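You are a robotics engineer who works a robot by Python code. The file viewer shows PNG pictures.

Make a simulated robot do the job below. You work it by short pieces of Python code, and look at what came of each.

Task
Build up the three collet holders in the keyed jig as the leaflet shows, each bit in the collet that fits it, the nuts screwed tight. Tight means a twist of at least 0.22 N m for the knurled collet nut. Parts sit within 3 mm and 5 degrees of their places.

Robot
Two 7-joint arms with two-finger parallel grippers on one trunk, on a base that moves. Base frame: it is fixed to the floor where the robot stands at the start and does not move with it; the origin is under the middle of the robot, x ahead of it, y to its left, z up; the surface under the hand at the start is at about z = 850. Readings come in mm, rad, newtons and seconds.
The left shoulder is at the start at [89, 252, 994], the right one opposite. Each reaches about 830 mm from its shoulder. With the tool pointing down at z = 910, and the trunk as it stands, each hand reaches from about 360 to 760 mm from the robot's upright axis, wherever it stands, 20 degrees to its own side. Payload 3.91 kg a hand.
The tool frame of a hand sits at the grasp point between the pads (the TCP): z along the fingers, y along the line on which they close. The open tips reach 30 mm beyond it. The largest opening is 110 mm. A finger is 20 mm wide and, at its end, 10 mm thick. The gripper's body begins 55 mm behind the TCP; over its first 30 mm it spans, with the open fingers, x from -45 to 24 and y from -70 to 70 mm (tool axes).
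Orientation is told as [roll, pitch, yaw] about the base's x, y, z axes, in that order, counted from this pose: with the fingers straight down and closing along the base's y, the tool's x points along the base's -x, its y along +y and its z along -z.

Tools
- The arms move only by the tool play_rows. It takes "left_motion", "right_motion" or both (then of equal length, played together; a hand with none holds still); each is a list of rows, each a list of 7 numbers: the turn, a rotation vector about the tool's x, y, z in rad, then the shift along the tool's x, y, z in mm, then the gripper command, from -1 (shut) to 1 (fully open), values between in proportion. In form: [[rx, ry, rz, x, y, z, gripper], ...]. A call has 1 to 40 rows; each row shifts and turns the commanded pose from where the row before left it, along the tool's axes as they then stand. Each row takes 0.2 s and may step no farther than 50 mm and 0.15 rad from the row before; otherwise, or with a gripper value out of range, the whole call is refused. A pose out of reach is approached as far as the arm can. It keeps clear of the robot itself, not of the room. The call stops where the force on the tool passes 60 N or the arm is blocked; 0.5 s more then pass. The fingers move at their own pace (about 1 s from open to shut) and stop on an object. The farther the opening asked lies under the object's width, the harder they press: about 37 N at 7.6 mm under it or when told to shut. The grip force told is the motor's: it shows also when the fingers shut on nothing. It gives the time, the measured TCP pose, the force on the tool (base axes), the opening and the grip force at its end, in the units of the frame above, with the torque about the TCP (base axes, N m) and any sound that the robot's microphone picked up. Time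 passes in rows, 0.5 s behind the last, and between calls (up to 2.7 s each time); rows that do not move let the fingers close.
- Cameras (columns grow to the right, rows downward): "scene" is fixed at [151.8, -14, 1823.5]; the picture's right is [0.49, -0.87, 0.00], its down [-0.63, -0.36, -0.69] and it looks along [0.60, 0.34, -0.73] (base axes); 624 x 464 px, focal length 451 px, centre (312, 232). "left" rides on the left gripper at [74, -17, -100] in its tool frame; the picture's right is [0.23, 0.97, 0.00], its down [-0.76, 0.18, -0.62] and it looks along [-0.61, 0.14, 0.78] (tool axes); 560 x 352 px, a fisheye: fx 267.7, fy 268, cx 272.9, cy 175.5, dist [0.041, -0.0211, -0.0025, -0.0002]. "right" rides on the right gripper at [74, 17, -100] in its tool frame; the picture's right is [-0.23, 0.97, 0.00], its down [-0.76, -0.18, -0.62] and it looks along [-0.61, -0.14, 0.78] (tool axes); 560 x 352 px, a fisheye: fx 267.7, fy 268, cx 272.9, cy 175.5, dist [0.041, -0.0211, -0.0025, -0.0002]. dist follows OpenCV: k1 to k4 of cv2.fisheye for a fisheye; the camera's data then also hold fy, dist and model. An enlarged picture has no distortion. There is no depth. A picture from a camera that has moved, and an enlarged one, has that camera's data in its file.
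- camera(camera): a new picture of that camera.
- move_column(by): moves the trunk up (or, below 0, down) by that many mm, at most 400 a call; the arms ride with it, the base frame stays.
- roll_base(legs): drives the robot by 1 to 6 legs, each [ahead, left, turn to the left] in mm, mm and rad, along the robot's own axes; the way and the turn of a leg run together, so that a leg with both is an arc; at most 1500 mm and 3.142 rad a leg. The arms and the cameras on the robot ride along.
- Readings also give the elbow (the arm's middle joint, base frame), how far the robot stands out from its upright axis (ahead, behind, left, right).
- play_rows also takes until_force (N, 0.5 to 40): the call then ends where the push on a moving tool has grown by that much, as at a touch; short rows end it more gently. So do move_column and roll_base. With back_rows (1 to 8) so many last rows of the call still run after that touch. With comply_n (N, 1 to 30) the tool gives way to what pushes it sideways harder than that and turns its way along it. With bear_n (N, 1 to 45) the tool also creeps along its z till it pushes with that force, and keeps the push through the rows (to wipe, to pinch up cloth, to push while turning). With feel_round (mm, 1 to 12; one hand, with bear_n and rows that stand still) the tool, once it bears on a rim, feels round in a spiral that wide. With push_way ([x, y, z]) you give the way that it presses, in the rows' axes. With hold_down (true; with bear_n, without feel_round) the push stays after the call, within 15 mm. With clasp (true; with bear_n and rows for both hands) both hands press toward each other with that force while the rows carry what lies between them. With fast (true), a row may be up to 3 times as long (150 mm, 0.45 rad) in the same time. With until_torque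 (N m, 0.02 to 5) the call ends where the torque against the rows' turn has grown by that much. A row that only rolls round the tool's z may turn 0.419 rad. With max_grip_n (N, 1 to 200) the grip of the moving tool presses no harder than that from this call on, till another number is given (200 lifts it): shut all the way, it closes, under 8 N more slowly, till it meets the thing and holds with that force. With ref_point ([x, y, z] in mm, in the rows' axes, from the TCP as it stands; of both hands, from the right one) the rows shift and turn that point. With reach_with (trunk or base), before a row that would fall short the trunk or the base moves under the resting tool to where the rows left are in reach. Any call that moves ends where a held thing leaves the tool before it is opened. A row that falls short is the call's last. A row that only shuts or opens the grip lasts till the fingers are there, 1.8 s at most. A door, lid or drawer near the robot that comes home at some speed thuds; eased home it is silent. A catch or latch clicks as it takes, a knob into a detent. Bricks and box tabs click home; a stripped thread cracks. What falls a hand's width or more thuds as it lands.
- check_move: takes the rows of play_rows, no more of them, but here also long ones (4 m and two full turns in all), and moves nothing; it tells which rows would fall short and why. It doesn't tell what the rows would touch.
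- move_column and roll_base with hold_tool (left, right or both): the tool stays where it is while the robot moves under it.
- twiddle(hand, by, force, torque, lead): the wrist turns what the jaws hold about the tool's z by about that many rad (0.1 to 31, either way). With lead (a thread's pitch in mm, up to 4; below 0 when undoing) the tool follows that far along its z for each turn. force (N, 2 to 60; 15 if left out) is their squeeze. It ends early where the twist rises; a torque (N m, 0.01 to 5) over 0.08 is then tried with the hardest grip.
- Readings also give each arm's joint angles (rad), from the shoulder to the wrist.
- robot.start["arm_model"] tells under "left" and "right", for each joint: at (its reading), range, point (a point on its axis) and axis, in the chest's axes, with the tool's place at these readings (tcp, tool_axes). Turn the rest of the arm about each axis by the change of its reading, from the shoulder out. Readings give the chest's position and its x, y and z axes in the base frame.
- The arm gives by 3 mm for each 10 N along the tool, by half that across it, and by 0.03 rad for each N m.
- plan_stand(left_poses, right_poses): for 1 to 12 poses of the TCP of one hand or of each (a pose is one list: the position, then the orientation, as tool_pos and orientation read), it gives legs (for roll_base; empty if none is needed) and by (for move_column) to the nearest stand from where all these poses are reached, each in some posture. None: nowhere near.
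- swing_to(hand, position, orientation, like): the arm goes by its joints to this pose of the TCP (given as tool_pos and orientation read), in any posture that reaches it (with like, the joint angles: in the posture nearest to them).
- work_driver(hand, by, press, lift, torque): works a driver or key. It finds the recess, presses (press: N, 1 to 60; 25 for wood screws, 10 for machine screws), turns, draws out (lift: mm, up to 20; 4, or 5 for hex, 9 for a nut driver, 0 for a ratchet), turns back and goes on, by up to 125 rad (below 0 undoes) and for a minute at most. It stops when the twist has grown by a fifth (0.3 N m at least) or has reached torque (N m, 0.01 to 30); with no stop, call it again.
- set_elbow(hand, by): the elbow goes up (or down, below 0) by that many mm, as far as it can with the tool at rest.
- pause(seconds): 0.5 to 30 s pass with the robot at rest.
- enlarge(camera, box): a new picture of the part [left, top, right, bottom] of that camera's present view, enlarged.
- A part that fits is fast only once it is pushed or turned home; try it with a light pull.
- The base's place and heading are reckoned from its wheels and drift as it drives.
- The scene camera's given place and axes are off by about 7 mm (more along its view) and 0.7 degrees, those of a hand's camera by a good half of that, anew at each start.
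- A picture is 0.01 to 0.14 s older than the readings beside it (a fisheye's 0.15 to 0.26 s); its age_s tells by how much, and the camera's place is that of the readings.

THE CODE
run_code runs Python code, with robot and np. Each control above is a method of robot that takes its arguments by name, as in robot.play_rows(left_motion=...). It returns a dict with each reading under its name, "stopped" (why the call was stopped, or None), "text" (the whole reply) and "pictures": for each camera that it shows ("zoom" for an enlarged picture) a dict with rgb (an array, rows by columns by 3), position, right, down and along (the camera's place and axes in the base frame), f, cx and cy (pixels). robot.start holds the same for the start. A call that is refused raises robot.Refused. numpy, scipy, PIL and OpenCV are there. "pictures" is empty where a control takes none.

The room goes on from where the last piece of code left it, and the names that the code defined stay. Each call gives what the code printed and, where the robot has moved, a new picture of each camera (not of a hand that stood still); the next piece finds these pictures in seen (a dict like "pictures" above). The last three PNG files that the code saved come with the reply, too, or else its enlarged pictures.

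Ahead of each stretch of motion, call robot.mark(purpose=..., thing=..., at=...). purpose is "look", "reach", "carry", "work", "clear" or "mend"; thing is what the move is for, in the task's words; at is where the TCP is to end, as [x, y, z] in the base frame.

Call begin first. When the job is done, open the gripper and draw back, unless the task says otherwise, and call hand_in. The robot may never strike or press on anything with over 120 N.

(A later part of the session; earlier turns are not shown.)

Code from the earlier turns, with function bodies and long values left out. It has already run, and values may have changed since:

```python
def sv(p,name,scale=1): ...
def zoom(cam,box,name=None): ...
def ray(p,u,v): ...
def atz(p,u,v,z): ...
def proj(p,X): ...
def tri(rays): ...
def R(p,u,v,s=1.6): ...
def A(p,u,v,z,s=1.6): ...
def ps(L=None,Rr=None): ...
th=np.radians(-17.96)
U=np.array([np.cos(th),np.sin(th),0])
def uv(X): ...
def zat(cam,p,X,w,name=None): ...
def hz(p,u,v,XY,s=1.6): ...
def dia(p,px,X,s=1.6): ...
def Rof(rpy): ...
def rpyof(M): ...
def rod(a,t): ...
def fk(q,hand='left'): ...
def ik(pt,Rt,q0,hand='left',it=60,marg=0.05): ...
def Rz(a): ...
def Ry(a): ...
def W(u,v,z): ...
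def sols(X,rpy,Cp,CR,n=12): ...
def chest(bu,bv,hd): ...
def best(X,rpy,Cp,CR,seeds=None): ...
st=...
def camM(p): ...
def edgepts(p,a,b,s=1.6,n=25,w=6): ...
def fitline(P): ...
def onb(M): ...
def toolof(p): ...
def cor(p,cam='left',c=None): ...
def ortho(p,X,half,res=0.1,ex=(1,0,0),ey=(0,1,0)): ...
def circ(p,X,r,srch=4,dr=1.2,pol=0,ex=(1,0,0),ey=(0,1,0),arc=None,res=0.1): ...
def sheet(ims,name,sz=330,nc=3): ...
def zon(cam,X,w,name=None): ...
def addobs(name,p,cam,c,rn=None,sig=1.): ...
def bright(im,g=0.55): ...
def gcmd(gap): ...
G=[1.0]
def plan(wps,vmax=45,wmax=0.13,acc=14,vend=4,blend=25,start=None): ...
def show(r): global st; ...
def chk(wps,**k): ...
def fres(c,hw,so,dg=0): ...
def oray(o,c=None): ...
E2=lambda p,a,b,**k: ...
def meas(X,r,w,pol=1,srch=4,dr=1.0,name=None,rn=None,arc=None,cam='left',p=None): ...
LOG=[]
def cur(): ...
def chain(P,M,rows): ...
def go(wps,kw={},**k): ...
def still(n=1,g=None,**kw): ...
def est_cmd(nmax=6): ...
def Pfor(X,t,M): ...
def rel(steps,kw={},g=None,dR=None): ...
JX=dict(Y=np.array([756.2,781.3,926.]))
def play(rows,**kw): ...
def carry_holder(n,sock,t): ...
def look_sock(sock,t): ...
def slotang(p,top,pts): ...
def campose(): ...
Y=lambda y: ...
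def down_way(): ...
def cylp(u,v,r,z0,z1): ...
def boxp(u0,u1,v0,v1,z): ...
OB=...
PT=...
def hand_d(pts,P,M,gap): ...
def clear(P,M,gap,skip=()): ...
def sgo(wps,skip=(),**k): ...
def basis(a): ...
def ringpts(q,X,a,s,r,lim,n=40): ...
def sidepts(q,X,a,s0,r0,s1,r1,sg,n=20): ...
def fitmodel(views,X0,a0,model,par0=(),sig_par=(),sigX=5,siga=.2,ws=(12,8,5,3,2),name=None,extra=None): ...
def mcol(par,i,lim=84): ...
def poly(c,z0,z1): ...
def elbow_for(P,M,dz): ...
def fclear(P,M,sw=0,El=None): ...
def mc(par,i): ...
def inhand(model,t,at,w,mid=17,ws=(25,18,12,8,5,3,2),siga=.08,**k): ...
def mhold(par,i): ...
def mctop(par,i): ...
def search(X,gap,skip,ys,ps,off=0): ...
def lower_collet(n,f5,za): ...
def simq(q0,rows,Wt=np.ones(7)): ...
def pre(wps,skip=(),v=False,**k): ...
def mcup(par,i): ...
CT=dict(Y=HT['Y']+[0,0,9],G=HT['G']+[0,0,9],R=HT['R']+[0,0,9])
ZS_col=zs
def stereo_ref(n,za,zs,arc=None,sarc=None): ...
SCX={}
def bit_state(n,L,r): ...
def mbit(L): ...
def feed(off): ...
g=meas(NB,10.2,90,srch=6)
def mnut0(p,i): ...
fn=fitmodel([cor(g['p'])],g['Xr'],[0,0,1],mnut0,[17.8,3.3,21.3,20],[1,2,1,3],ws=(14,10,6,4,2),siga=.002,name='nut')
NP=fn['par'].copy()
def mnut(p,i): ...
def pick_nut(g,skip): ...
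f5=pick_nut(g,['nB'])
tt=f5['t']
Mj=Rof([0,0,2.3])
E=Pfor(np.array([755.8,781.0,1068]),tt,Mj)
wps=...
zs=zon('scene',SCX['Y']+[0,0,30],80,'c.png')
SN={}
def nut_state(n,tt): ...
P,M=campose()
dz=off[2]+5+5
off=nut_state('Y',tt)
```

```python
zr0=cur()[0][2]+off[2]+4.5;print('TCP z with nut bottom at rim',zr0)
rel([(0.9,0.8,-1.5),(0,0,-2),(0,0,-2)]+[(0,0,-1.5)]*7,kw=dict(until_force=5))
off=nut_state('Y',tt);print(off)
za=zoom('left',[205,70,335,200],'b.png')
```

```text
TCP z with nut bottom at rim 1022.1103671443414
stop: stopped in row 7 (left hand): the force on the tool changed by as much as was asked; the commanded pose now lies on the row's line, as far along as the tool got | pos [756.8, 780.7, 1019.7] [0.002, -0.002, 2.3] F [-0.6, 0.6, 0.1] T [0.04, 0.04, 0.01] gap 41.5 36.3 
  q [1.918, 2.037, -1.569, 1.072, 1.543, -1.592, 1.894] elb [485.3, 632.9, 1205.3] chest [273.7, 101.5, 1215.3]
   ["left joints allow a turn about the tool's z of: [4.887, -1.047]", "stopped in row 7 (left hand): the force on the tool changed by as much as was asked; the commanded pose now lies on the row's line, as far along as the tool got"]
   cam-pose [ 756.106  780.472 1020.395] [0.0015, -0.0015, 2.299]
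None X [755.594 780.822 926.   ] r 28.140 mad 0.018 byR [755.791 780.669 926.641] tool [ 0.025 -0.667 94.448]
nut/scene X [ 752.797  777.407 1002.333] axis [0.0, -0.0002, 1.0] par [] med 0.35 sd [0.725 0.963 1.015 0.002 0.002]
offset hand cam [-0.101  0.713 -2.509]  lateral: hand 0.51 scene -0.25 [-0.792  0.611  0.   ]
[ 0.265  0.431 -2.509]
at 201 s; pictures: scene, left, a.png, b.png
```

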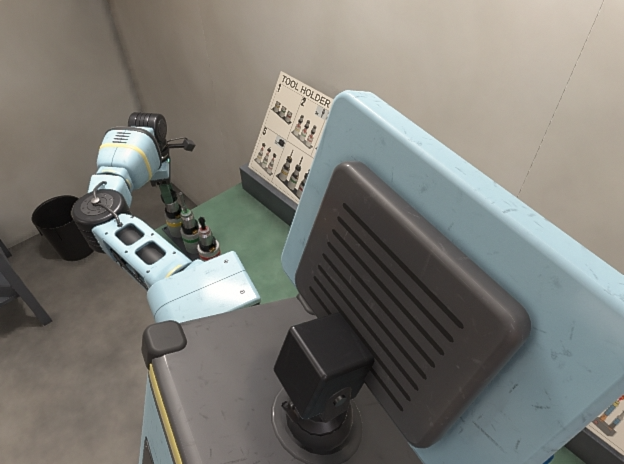

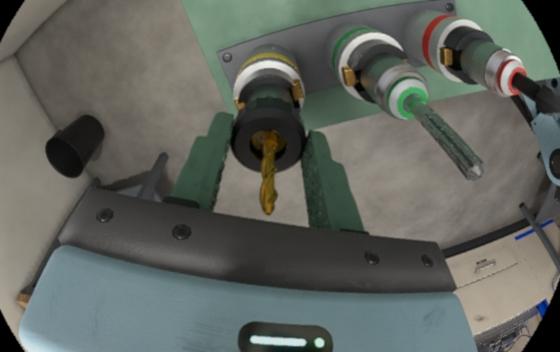

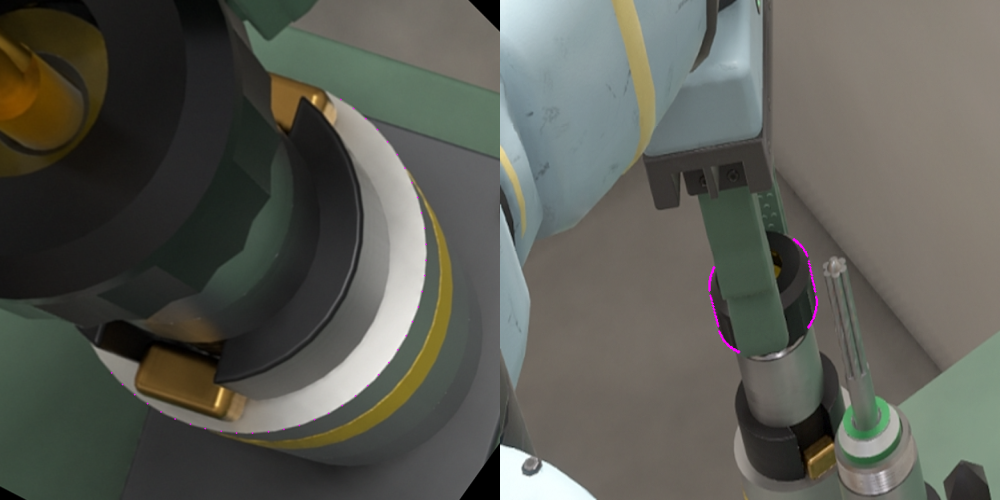

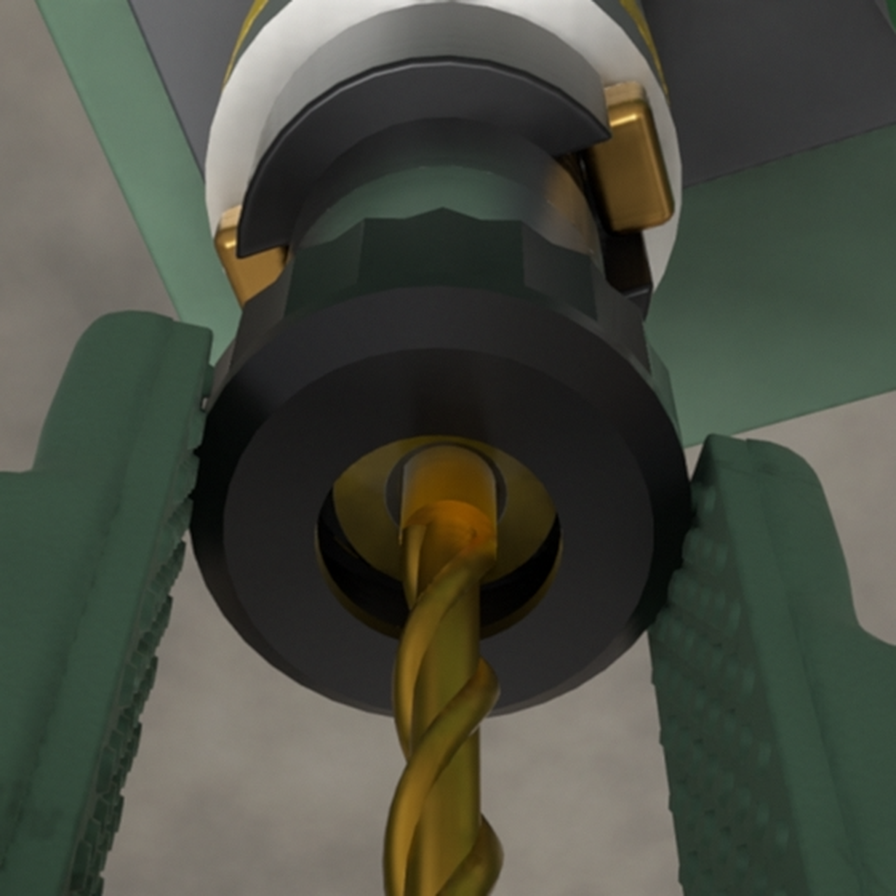

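```python
P,M=cur()
robot.mark(purpose='work',thing='collet nut',at=(P-[0,0,6]).tolist())
play([[0,0,0.2,0,0,0,-1.]]+[[0,0,0.4,0,0,0,-1.]]*10+[[0,0,0.2,0,0,0,-1.]],bear_n=5,until_torque=0.3)
def nut_h(n,zt=None,name='a.png'):
    P,M=campose();yw=np.degrees(rpyof(M)[2])+190
    z=zoom('left',[200,45,345,190]);q=cor(z)
    c=circ(q,JX[n],28.05,pol=-1,arc=np.radians([yw-95,yw+95]),srch=6,dr=1);C=q['position']+(c['X']-q['position'])*28.05/c['r']
    X0=P+M@[0,0,18] if zt is None else np.array([*C[:2],zt])
    f=fitmodel([q],X0,[0,0,1],lambda p,i:[('r',0,10.2,140),('r',0,NP[0],150),('r',-3.5,21.3,(100,160)),('r',-3.5,21.3,(-160,-100))],ws=(20,14,10,6,4,2),siga=.03,name='nut')
    print('socket',C,c['X'],'nut-socket',f['X']-C,'tool',M.T@(f['X']-P));sv(f['vis'],name,1.4);return f,C
f,C=nut_h('Y')
```

```text
stop: None | pos [756.6, 780.8, 1019.4] [-0.003, 0.003, -2.103] F [1.1, 3.7, 2.6] T [0.12, -0.17, 0.06] gap 41.1 34.9 
  q [1.82, 2.037, -1.562, 1.073, 1.62, -1.539, -2.506] elb [487.0, 629.7, 1217.0] chest [273.7, 101.7, 1215.3]
   ["left joints allow a turn about the tool's z of: [0.349, -5.411]"]
   cam-pose [ 756.27   780.84  1019.627] [-0.0022, 0.0016, -2.1025]
nut X [ 755.713  780.911 1001.797] axis [0.0035, 0.0045, 1.0] par [] med 0.18 sd [0.059 0.13  0.223 0.003 0.004]
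socket [755.49  781.04  926.266] [755.454 780.943 926.   ] nut-socket [ 0.223 -0.129 75.53 ] tool [-0.094 -0.187 18.058]
at 204 s; pictures: scene, left, a.png
```

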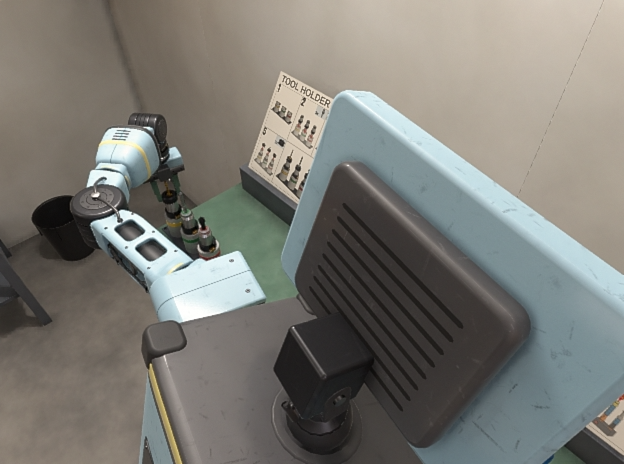

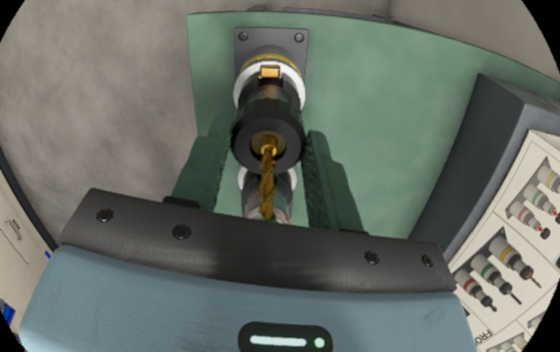

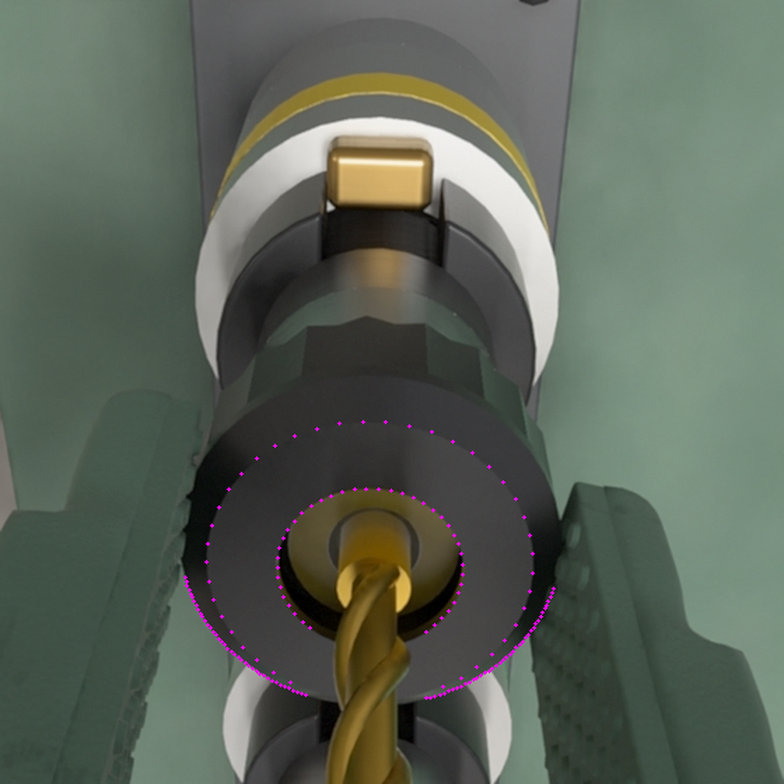

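```python
def twid(by=31,force=18,torque=0.36,lead=1.5):
    r=robot.twiddle(hand='left',by=by,force=force,torque=torque,lead=lead);show(r);LOG.append((None,{},*cur()));G[0]=gcmd(r['left_finger_gap']);print('time',r['time']);return r
r=twid()
f,C=nut_h('Y');zs=zon('scene',SCX['Y']+[0,0,15],80,'c.png')
```

```text
stop: the twist at the wrist rose to the torque asked for | pos [755.8, 781.1, 1013.5] [0.008, 0.002, 0.222] F [-0.9, 0.3, -0.1] T [-0.01, 0.03, 0.0] gap 63.5 0.0 
  q [1.395, 2.039, -1.539, 1.079, 1.958, -1.323, -0.22] elb [497.2, 624.5, 1268.7] chest [273.7, 101.5, 1215.3]
   ['fingers rolled: 20.577', 'strokes: 9', 'stopped: the twist at the wrist rose to the torque asked for']
   cam-pose [ 755.76   780.997 1013.609] [0.01, 0.003, 0.2223]
time 261.3
nut X [754.884 780.731 996.313] axis [-0.0012, -0.0059, 1.0] par [] med 0.16 sd [0.117 0.06  0.206 0.003 0.004]
socket [755.605 781.645 925.792] [755.53 781.61 926.  ] nut-socket [-0.722 -0.915 70.521] tool [ 0.782 -0.183 17.406]
at 261 s; pictures: scene, left, a.png, c.png
```

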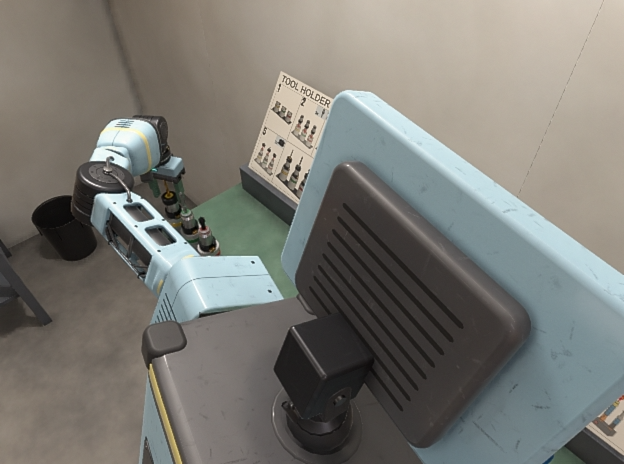

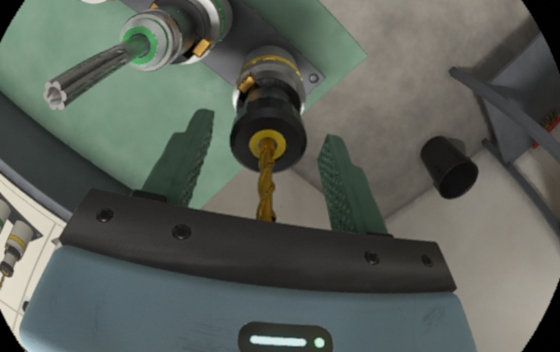

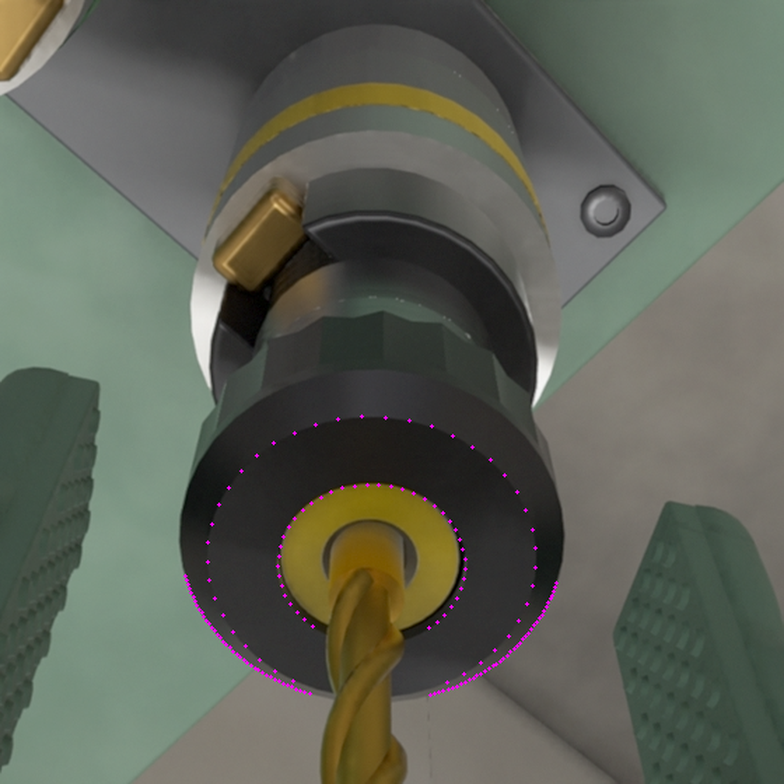

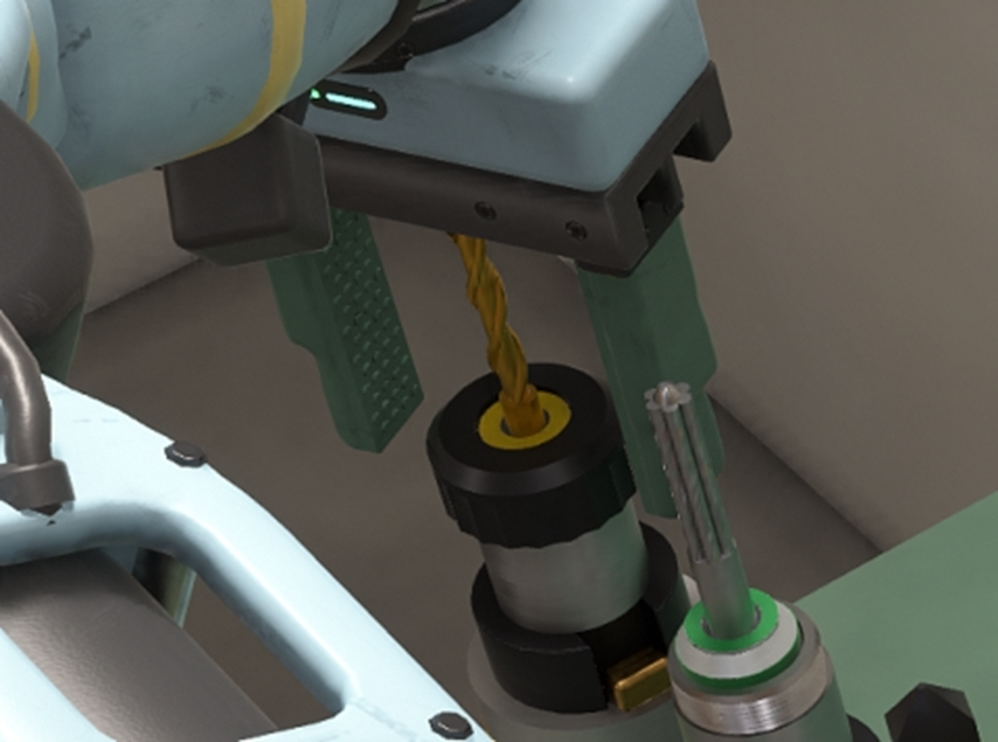

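```python
NA=np.array([722.8,215.7,870]);OB['HY']=cylp(*uv(CT['Y'])[:2],22,930,997)
for o in search(NA-[0,0,13],58,['nA'],range(50,111,10),(0,),30)[:5]: print(o)
P,M=cur();Mg=Rof([0,0,th+np.radians(78)]);Pg=NA+[0,0,17]
wps=[(P+[0,0,92],M,None),(W(600,880,1110),Rof([0,0,.5]),gcmd(58)),(W(700,580,1060),Mg,None),(Pg+[0,0,160],Mg,None),(Pg+[0,0,50],Mg,None)]
pre(wps,blend=30,skip=['nA'],v=True);chk(wps,blend=30)
```

```text
(16, 'cap', 60, 0, ('rod', 36))
(14, 'rod', 50, 0, ('rod', 36))
(10, 'cap', 70, 0, ('rod', 36))
(5, 'cap', 110, 0, ('rod', 36))
(5, 'cap', 100, 0, ('rod', 36))
23 hand ('HY', 10) fore ('bR', 50, 1107) end q [ 0.846  1.219 -0.686  2.28   1.258 -1.67   2.506] elb [ 468.  696. 1106.]
[(('HY', 10), ('bG', 104, 1271)), (('HY', 22), ('bG', 123, 1279)), (('bY', 27), ('bG', 153, 1290)), (('bY', 25), ('bG', 169, 1300)), (('bY', 29), ('bG', 169, 1302)), (('bG', 63), ('bG', 171, 1302)), (('bG', 78), ('bG', 177, 1299)), (('bG', 96), ('bG', 183, 1302)), (('bR', 103), ('bG', 190, 1303)), (('bR', 119), ('bR', 189, 1300)), (('leaf', 113), ('bR', 187, 1291)), (('leaf', 97), ('bR', 181, 1275)), (('leaf', 82), ('bR', 171, 1246)), (('leaf', 67), ('bR', 130, 1204)), (('rod', 44), ('bR', 110, 1188)), (('rod', 28), ('bR', 92, 1176)), (('rod', 32), ('bR', 74, 1156)), (('rod', 66), ('bR', 75, 1135)), (('rod', 71), ('bR', 66, 1124)), (('rod', 49), ('bR', 57, 1117)), (('rod', 35), ('bR', 52, 1111)), (('rod', 32), ('bR', 50, 1107)), (('rod', 32), ('bR', 50, 1106))]
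23 every row is in reach
at 261 s; pictures: scene
```

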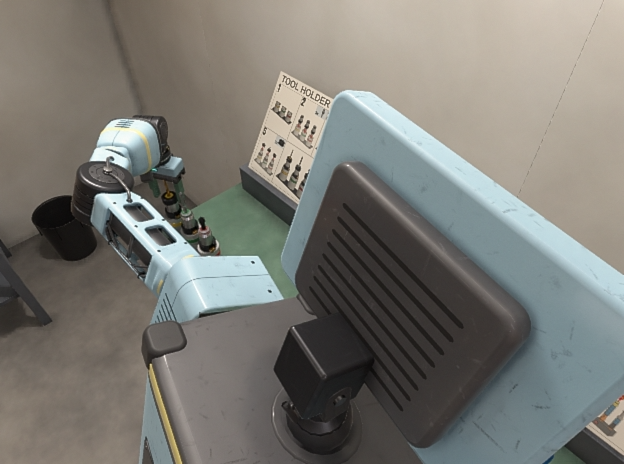

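```python
Mg=Rof([0,0,th+np.radians(65)])
robot.mark(purpose='reach',thing='collet nut',at=Pg.tolist())
wps=[(P+[0,0,92],M,None),(W(600,880,1110),Rof([0,0,.45]),gcmd(58)),(W(705,590,1060),Mg,None),(Pg+[0,0,165],Mg,None),(Pg+[0,0,45],Mg,None)]
pre(wps,blend=30,skip=['nA']);sgo(wps,blend=30,skip=['nA'])
g=meas(NA,10.2,90,srch=6);sheet([g,g['p']],'a.png',sz=400);zs=zoom('scene',[140,165,260,265],'c.png');zrr=zoom('right',[460,10,540,95],'b.png')
P,M=cur();print(fclear(Pg,M,El=np.array(st['left_elbow'])-[0,0,18]))
```

```text
23 hand ('HY', 10) fore ('bR', 50, 1108) end q [ 0.858  1.226 -0.719  2.275  1.251 -1.648  2.28 ] elb [ 469.  696. 1108.]
   cmd-meas [0. 0. 0.] [0.0, 0.0, 0.0] n 1 rms 0.00
23 every row is in reach ('HY', 10)
stop: None | pos [725.3, 215.4, 933.1] [0.003, 0.001, 0.825] F [-1.2, 0.6, 0.2] T [0.0, 0.03, -0.01] gap 57.4 0.0 
  q [0.967, 1.26, -0.845, 2.271, 1.274, -1.6, 2.293] elb [663.4, 518.9, 1122.9] chest [273.9, 101.4, 1214.9]
   ["left joints allow a turn about the tool's z of: [5.236, -0.698]"]
   cam-pose [725.044 215.783 932.627] [0.0025, 0.0011, 0.8247]
   meas-target [2.244 0.083 0.627]
None X [722.823 214.109 870.   ] r 10.204 mad 0.018 byR [722.806 214.082 870.071] tool [ 2.807 -0.088 62.086]
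('rod', 30, 1105)
at 266 s; pictures: scene, left, a.png, c.png, b.png
```

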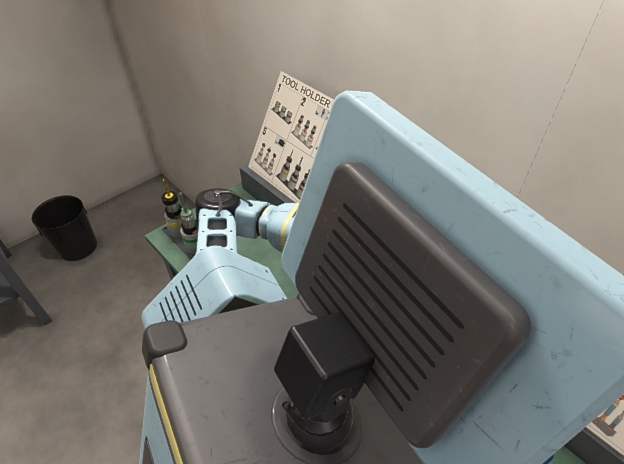

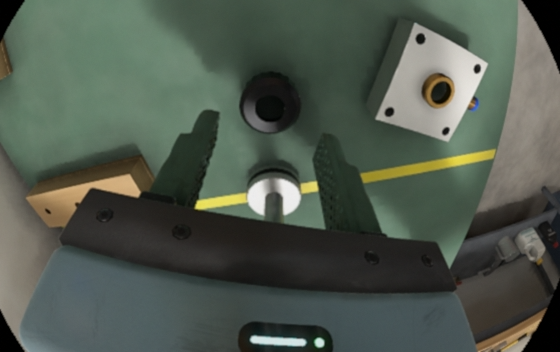

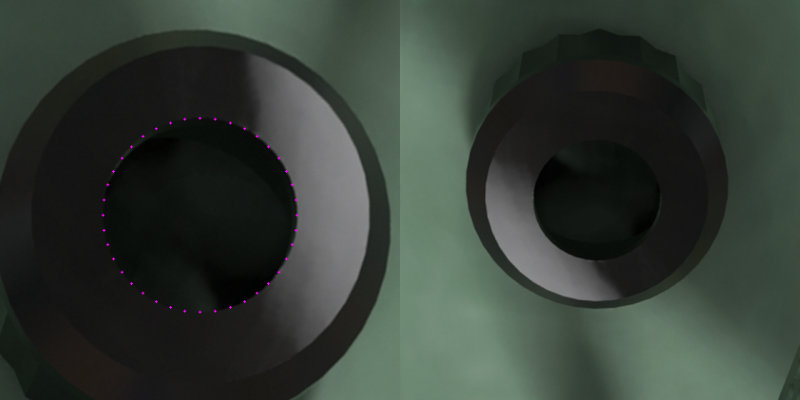

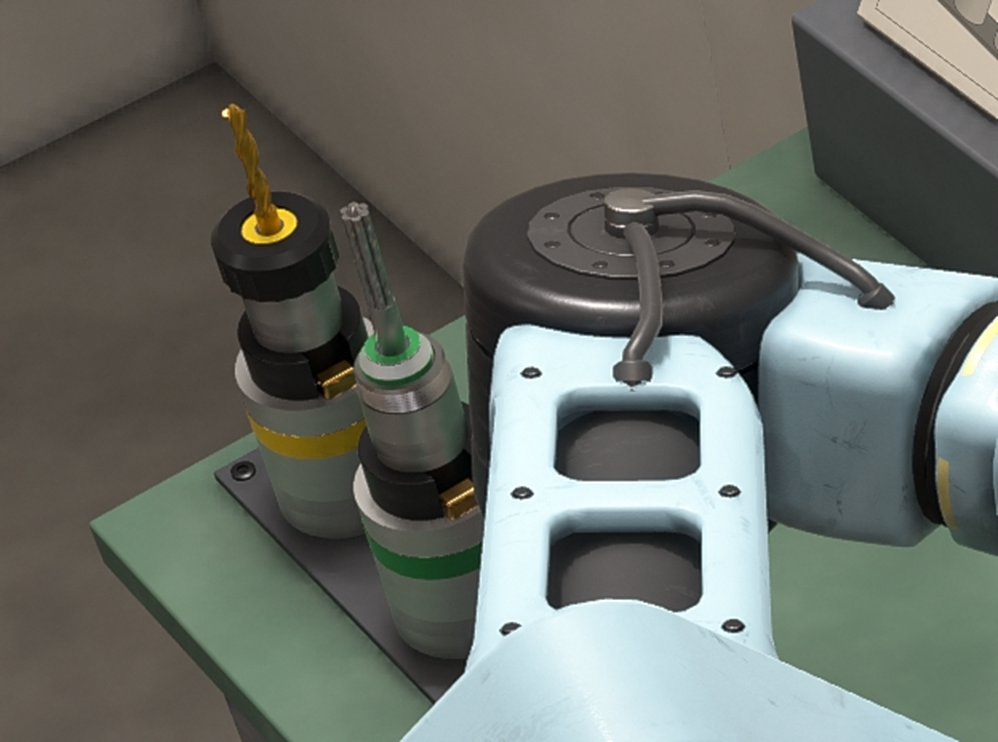

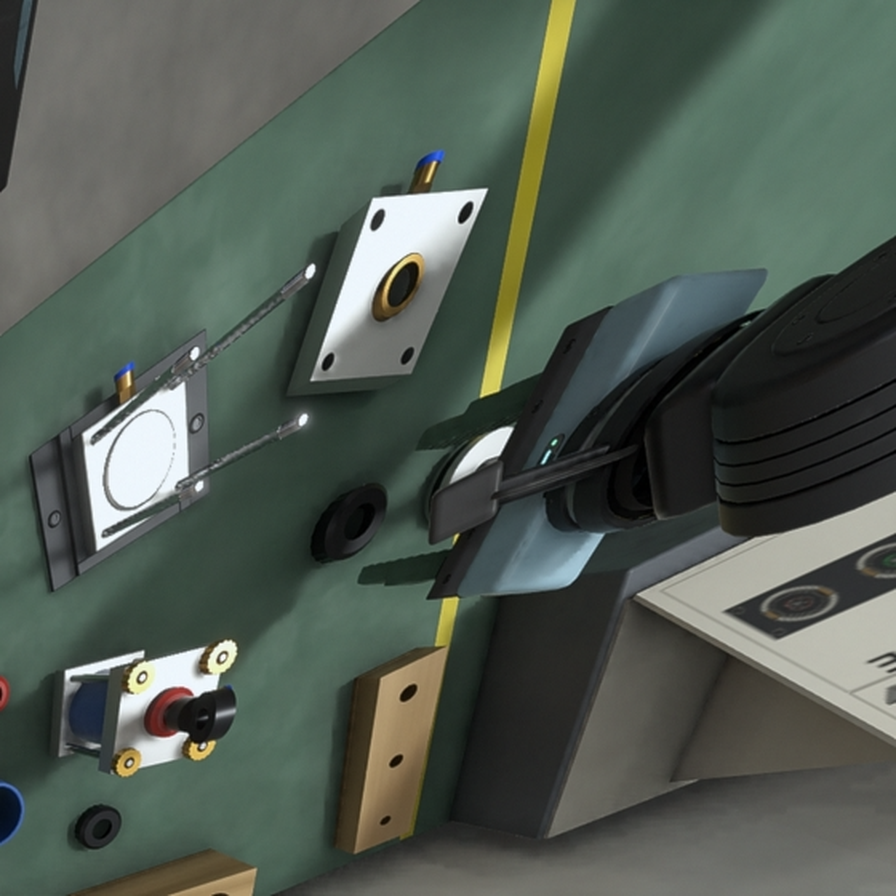

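```python
f5=pick_nut(g,['nA'])
assert 40<st['left_finger_gap']<44
PT.pop('nA');tt=f5['t'];P,M=cur();Mj=Rof([0,0,2.3]);E=Pfor(np.array([729.5,700.3,1077]),tt,Mj)
robot.mark(purpose='carry',thing='collet nut',at=[729.5,700.5,1020])
wps=[(P+[0,0,170],M,None),(W(690,560,1100),Rof([0,0,1.2]),None),(W(630,790,1128),Rof([0,0,2.0]),None),(E+[0,0,36]+40*U,Mj,None),(E+[0,0,32],Mj,None),(E,Mj,None)]
pre(wps,blend=25,skip=['bG']);sgo(wps,blend=25,skip=['bG'])
off=nut_state('G',tt);print(off)
```

```text
[('cap', 12), ('rod', 24)]
stop: None | pos [723.3, 213.8, 888.9] [0.001, 0.003, 0.825] F [0.1, -0.1, 0.1] T [-0.01, 0.0, 0.02] gap 57.4 0.1 
  q [0.895, 1.222, -0.894, 2.222, 1.168, -1.527, 2.283] elb [660.3, 514.0, 1105.4] chest [273.9, 101.4, 1214.9]
   ["left joints allow a turn about the tool's z of: [5.236, -0.698]"]
   cam-pose [723.069 213.511 889.187] [0.0007, 0.0031, 0.825]
   meas-target [ 0.224 -0.561  1.116]
None X [721.65  213.853 870.071] r 10.152 mad 0.018 byR [721.838 214.168 869.48 ] tool [-0.079  1.367 19.995]
[-0.079  1.367  2.995]
stop: None | pos [722.3, 213.9, 886.3] [0.003, 0.001, 0.825] F [0.0, -0.3, 3.6] T [0.04, 0.05, -0.01] gap 42.3 37.3 
  q [0.888, 1.223, -0.897, 2.218, 1.164, -1.522, 2.281] elb [659.4, 514.6, 1105.7] chest [273.7, 101.4, 1214.9]
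   ["left joints allow a turn about the tool's z of: [5.236, -0.698]"]
   cam-pose [722.493 214.128 887.188] [0.0028, 0.001, 0.8253]
inhand X [722.878 214.412 871.461] axis [0.0003, 0.0017, 1.0] par [] med 0.22 sd [0.074 0.107 0.205 0.005 0.005]
   in tool [-0.187 -0.146 16.614] [-0.0005, 0.0035, -1.0]
23 hand ('rod', 28) fore ('rod', 37, 1108) end q [ 1.393  2.261 -1.3    1.516  1.885 -1.47   2.143] elb [ 219.  727. 1306.]
   cmd-meas [-0.339  0.253 -1.051] [-0.0023, -0.0008, -0.0006] n 4 rms 0.41
23 every row is in reach ('rod', 27)
stop: None | pos [727.7, 699.3, 1094.0] [0.001, 0.003, 2.303] F [-0.6, 0.3, -0.7] T [0.03, 0.0, 0.0] gap 42.3 36.8 
  q [1.4, 2.264, -1.306, 1.522, 1.885, -1.47, 2.147] elb [427.4, 624.9, 1303.4] chest [273.5, 101.6, 1215.5]
   ["left joints allow a turn about the tool's z of: [5.061, -0.873]"]
   cam-pose [ 727.68   700.191 1093.633] [0.0004, 0.0037, 2.304]
   meas-target [-1.836  0.127  0.019]
None X [728.845 701.626 926.   ] r 27.896 mad 0.024 byR [728.513 701.885 924.5  ] tool [ -0.784  -1.148 168.765]
nut/scene X [ 723.537  698.608 1077.234] axis [-0.0001, -0.0002, 1.0] par [] med 0.41 sd [0.711 0.873 0.947 0.002 0.002]
offset hand cam [  0.937   0.54  -77.202]  lateral: hand -0.38 scene -1.97 [-0.773  0.635  0.   ]
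[  1.676  -0.067 -77.202]
at 274 s; pictures: scene, left, a.png
```

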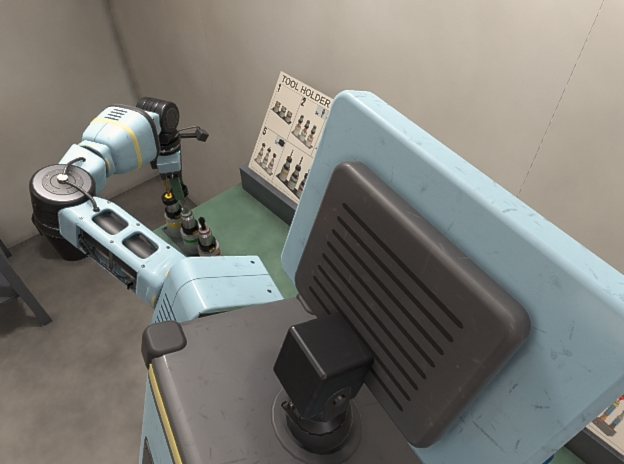

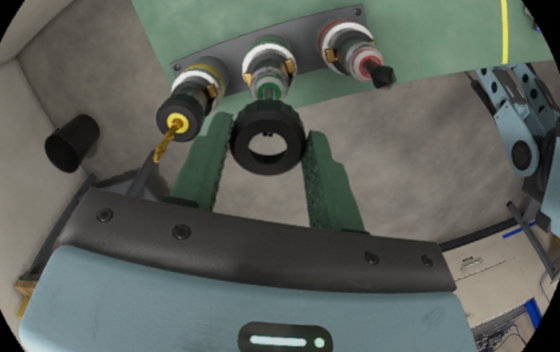

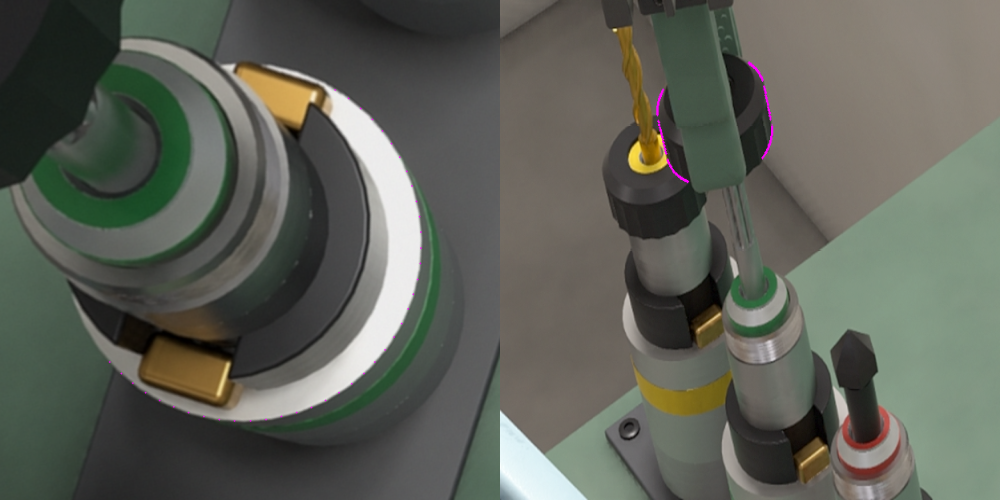

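```python
P,M=campose();dz=off[2]+10
go([(P+[1.1,.4,-15],None,None),(P+[1.1,.4,dz],None,None)],start=campose(),vmax=16,acc=8,blend=6)
off=nut_state('G',tt);print(off)
assert np.hypot(*off[:2])<3.5
rel([(off[0],off[1],-1.2),(0,0,-1.5),(0,0,-2)]+[(0,0,-1.5)]*8,kw=dict(until_force=5))
off=nut_state('G',tt);print(off)
if off[2]>-3.6 and np.hypot(*off[:2])<1.3:
    P,M=cur();robot.mark(purpose='work',thing='collet nut',at=(P-[0,0,6]).tolist())
    play([[0,0,0.2,0,0,0,-1.]]+[[0,0,0.4,0,0,0,-1.]]*10+[[0,0,0.2,0,0,0,-1.]],bear_n=5,until_torque=0.3)
    f,C=nut_h('G',name='b.png')
```

```text
stop: None | pos [729.9, 700.5, 1026.5] [0.001, 0.003, 2.303] F [0.0, 0.9, -1.2] T [-0.03, 0.03, -0.05] gap 42.3 37.2 
  q [1.445, 2.225, -1.491, 1.545, 1.855, -1.309, 2.155] elb [438.4, 628.8, 1287.9] chest [273.8, 101.7, 1215.5]
   ["left joints allow a turn about the tool's z of: [5.061, -0.873]"]
   cam-pose [ 729.329  700.351 1026.688] [0.0007, 0.0038, 2.3035]
   meas-target [ 0.569 -1.13   0.624]
None X [729.491 699.891 926.   ] r 27.844 mad 0.021 byR [729.041 700.232 924.476] tool [ -0.294  -0.277 102.4  ]
nut/scene X [ 724.721  696.874 1010.955] axis [0.0, -0.0003, 1.0] par [] med 0.31 sd [0.665 0.824 0.95  0.002 0.002]
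offset hand cam [  0.439  -0.262 -10.824]  lateral: hand -0.51 scene -1.49 [-0.773  0.635  0.   ]
[  0.895  -0.636 -10.824]
stop: stopped in row 6 (left hand): the force on the tool changed by as much as was asked; the commanded pose now lies on the row's line, as far along as the tool got | pos [730.4, 699.1, 1019.5] [0.003, 0.001, 2.303] F [-1.0, 0.4, 0.5] T [-0.01, 0.03, -0.02] gap 42.3 37.3 
  q [1.447, 2.217, -1.51, 1.545, 1.854, -1.292, 2.161] elb [441.0, 629.5, 1284.4] chest [273.6, 101.6, 1215.5]
   ["left joints allow a turn about the tool's z of: [5.061, -0.873]", "stopped in row 6 (left hand): the force on the tool changed by as much as was asked; the commanded pose now lies on the row's line, as far along as the tool got"]
   cam-pose [ 729.877  699.385 1019.628] [0.0027, 0.0011, 2.304]
None X [728.74  701.247 926.   ] r 28.119 mad 0.020 byR [728.895 701.128 926.49 ] tool [-1.495 -0.854 93.264]
nut/scene X [ 724.476  696.107 1004.712] axis [0.0, -0.0003, 1.0] par [] med 0.40 sd [0.687 0.837 0.973 0.002 0.002]
offset hand cam [-0.488  1.357 -2.698]  lateral: hand 1.24 scene -0.12 [-0.772  0.636  0.   ]
[ 0.14   0.839 -2.698]
stop: None | pos [730.3, 701.5, 1017.7] [0.0, 0.005, -2.099] F [0.4, 4.4, 5.1] T [0.09, -0.07, 0.04] gap 42.3 36.4 
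  q [1.641, 2.213, -1.538, 1.548, 1.716, -1.405, -2.211] elb [430.5, 635.2, 1252.6] chest [273.4, 101.8, 1215.6]
   ["left joints allow a turn about the tool's z of: [0.698, -5.76]"]
   cam-pose [ 731.056  700.59  1017.712] [-0.001, 0.0069, -2.0992]
nut X [ 731.621  699.766 1000.998] axis [0.0035, -0.0023, 1.0] par [] med 0.21 sd [0.055 0.125 0.213 0.003 0.004]
socket [731.141 699.887 925.505] [731.207 700.067 926.   ] nut-socket [ 0.48  -0.121 75.493] tool [-0.169 -0.176 16.725]
at 281 s; pictures: scene, left, a.png, b.png
```

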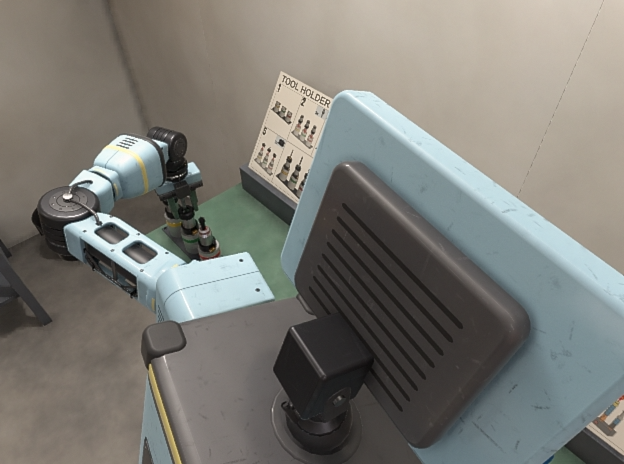

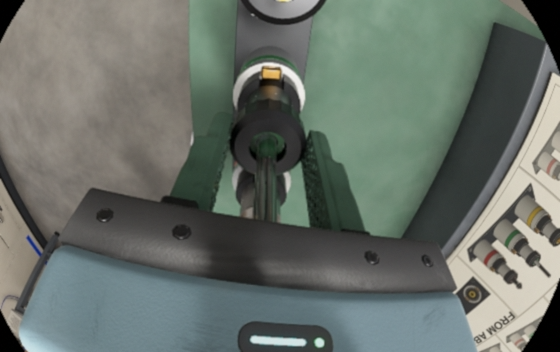

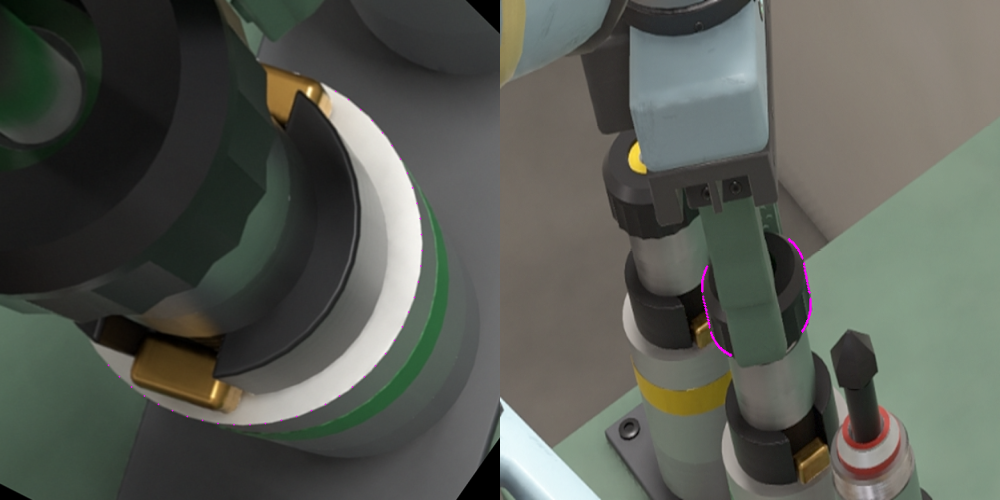

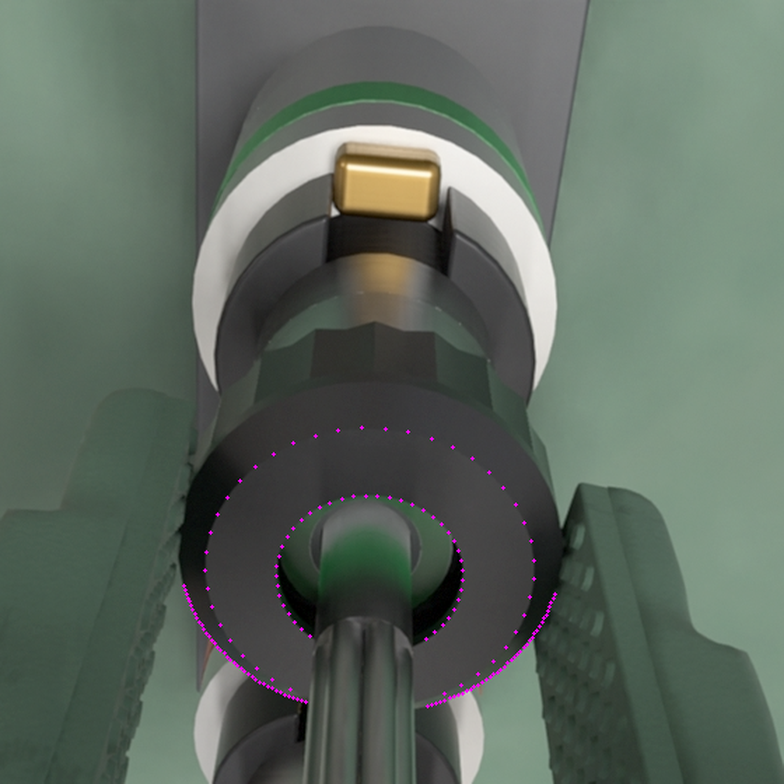

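```python
r=twid()
f,C=nut_h('G');zs=zon('scene',SCX['G']+[0,0,15],90,'c.png')
NC=np.array([790.6,-34.5,870]);OB['HG']=cylp(*uv(CT['G'])[:2],22,930,997)
for o in search(NC-[0,0,13],58,['nC'],range(-200,121,10),(0,),30)[:14]: print(o)
```

```text
stop: the twist at the wrist rose to the torque asked for | pos [729.9, 700.3, 1014.1] [0.008, 0.005, -0.091] F [0.0, -0.2, -0.5] T [0.01, 0.03, -0.04] gap 64.4 0.0 
  q [1.189, 2.224, -1.487, 1.548, 2.021, -1.121, -0.29] elb [457.0, 613.1, 1327.2] chest [273.6, 101.6, 1215.5]
   ['fingers rolled: 21.014', 'strokes: 9', 'stopped: the twist at the wrist rose to the torque asked for']
   cam-pose [ 730.358  700.745 1014.488] [0.0088, 0.0052, -0.0912]
time 338.7
nut X [729.712 701.306 997.337] axis [-0.0033, -0.0015, 1.0] par [] med 0.16 sd [0.121 0.036 0.196 0.004 0.004]
socket [730.333 701.3   926.835] [730.663 701.338 926.   ] nut-socket [-0.621  0.006 70.502] tool [ 1.017 -0.154 17.544]
(26, 'cyl', -190, 0, ('cyl', 17))
(24, 'cyl', -200, 0, ('cyl', 17))
(21, 'cyl', -180, 0, ('cyl', 17))
(13, 'cyl', -170, 0, ('cyl', 17))
(8, 'cyl', 80, 0, ('cyl', 17))
(8, 'cyl', 70, 0, ('cyl', 17))
(8, 'cyl', 40, 0, ('cyl', 17))
(8, 'cyl', -100, 0, ('cyl', 17))
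(7, 'cyl', -70, 0, ('cyl', 17))
(7, 'cyl', -160, 0, ('cyl', 17))
(6, 'cyl', 60, 0, ('cyl', 17))
(6, 'cyl', 30, 0, ('cyl', 17))
(6, 'cyl', -80, 0, ('cyl', 17))
(6, 'cyl', -110, 0, ('cyl', 17))
at 339 s; pictures: scene, left, a.png, c.png
```

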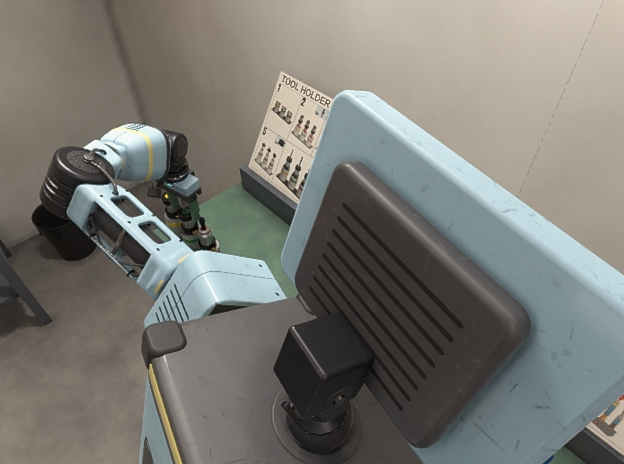

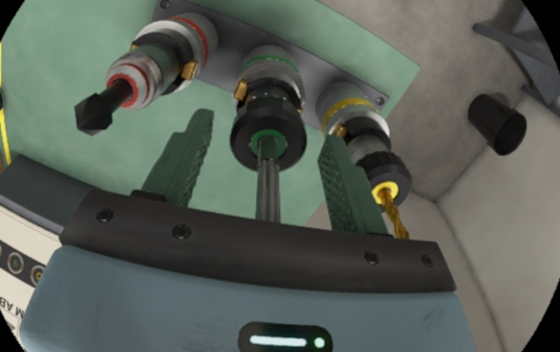

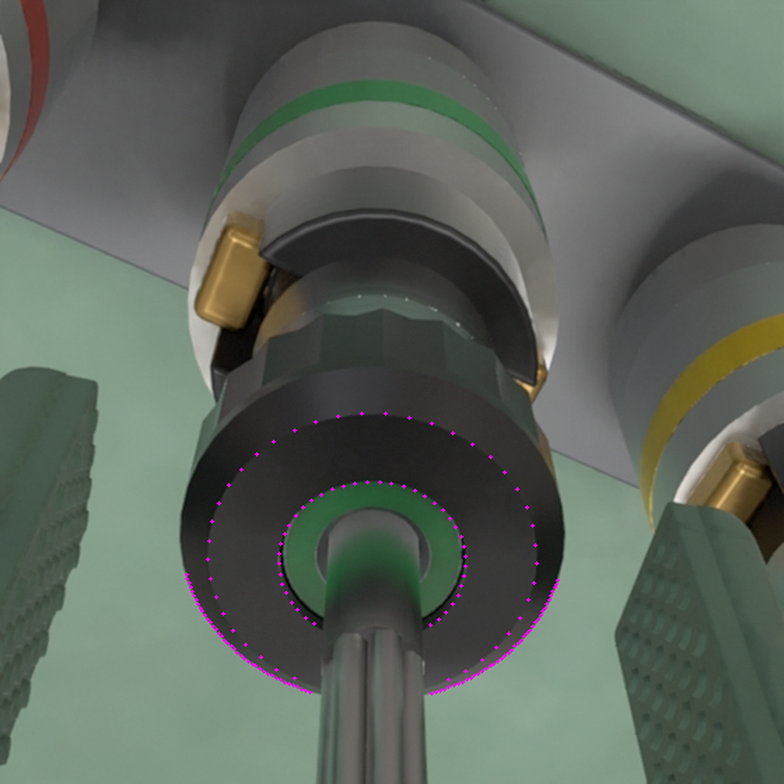

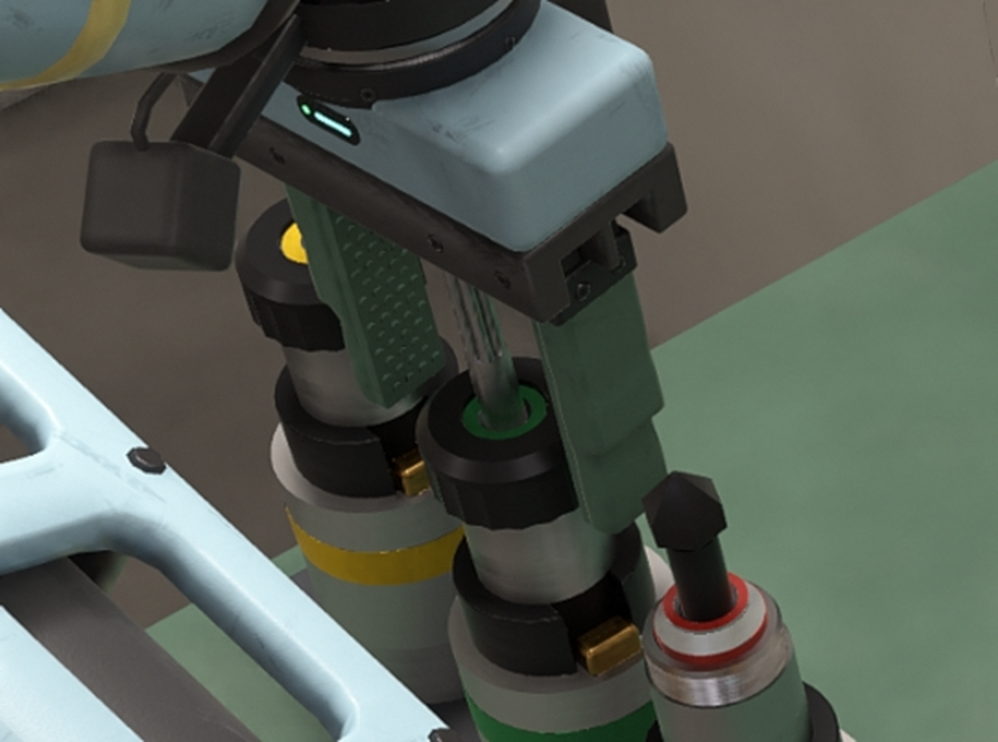

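```python
P,M=cur();yg=th+np.radians(-185);Mg=Rof([0,0,yg]);Pg=NC+[0,0,17];Yw=lambda y: Rof([0,0,y])
wps=[(P+[0,0,100],M,None),(W(600,780,1112),Yw(-.9),gcmd(58)),(W(720,520,1075),Yw(-2.3),None),(W(775,270,1045),Yw(yg+.2),None),(Pg+[0,0,135]+4*U,Mg,None)]
pre(wps,blend=30,skip=['nC'],wmax=.145,v=True);chk(wps,blend=30,wmax=.145)
pre(wps+[(Pg,Mg,None)],blend=30,skip=['nC'],wmax=.145)
print([(s,fclear(Pg,Mg,s)) for s in (-.3,-.15,0,.15,.3,.5)])
```

```text
30 hand ('HG', 10) fore ('rod', 53, 1116) end q [ 1.53   0.46  -1.023  1.534  1.214 -1.922 -2.06 ] elb [ 626.  469. 1116.]
[(('HG', 10), ('bG', 107, 1329)), (('HG', 23), ('bG', 129, 1337)), (('bG', 27), ('bG', 165, 1349)), (('bG', 29), ('bG', 193, 1358)), (('bG', 27), ('bG', 195, 1356)), (('bG', 47), ('bG', 197, 1353)), (('bR', 66), ('bG', 199, 1349)), (('bR', 83), ('bG', 203, 1344)), (('bR', 103), ('bG', 209, 1337)), (('bR', 120), ('bR', 210, 1331)), (('bR', 139), ('bR', 210, 1324)), (('leaf', 143), ('bR', 209, 1315)), (('leaf', 128), ('bR', 205, 1303)), (('leaf', 115), ('bR', 197, 1286)), (('leaf', 102), ('bR', 189, 1262)), (('leaf', 90), ('bR', 153, 1226)), (('leaf', 77), ('bR', 105, 1186)), (('rod', 66), ('bR', 77, 1157)), (('rod', 61), ('bR', 77, 1139)), (('rod', 63), ('bR', 95, 1131)), (('rod', 77), ('bR', 121, 1128)), (('rod', 99), ('rod', 117, 1125)), (('wall', 108), ('rod', 102, 1123)), (('wall', 92), ('rod', 87, 1121)), (('wall', 78), ('rod', 75, 1121)), (('wall', 67), ('rod', 66, 1122)), (('wall', 65), ('rod', 58, 1120)), (('cyl', 61), ('rod', 54, 1117)), (('cyl', 59), ('rod', 53, 1116)), (('cyl', 58), ('rod', 53, 1116))]
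30 every row is in reach
33 hand ('HG', 10) fore ('cyl', 7, 1059) end q [ 1.336  0.462 -1.123  1.463  1.062 -1.678 -2.12 ] elb [ 602.  475. 1058.]
[(-0.3, ('cyl', 10, 1085)), (-0.15, ('cyl', 14, 1112)), (0, ('cyl', 17, 1139)), (0.15, ('cyl', 20, 1167)), (0.3, ('cyl', 22, 1194)), (0.5, ('cyl', 25, 1228))]
at 339 s; pictures: scene
```

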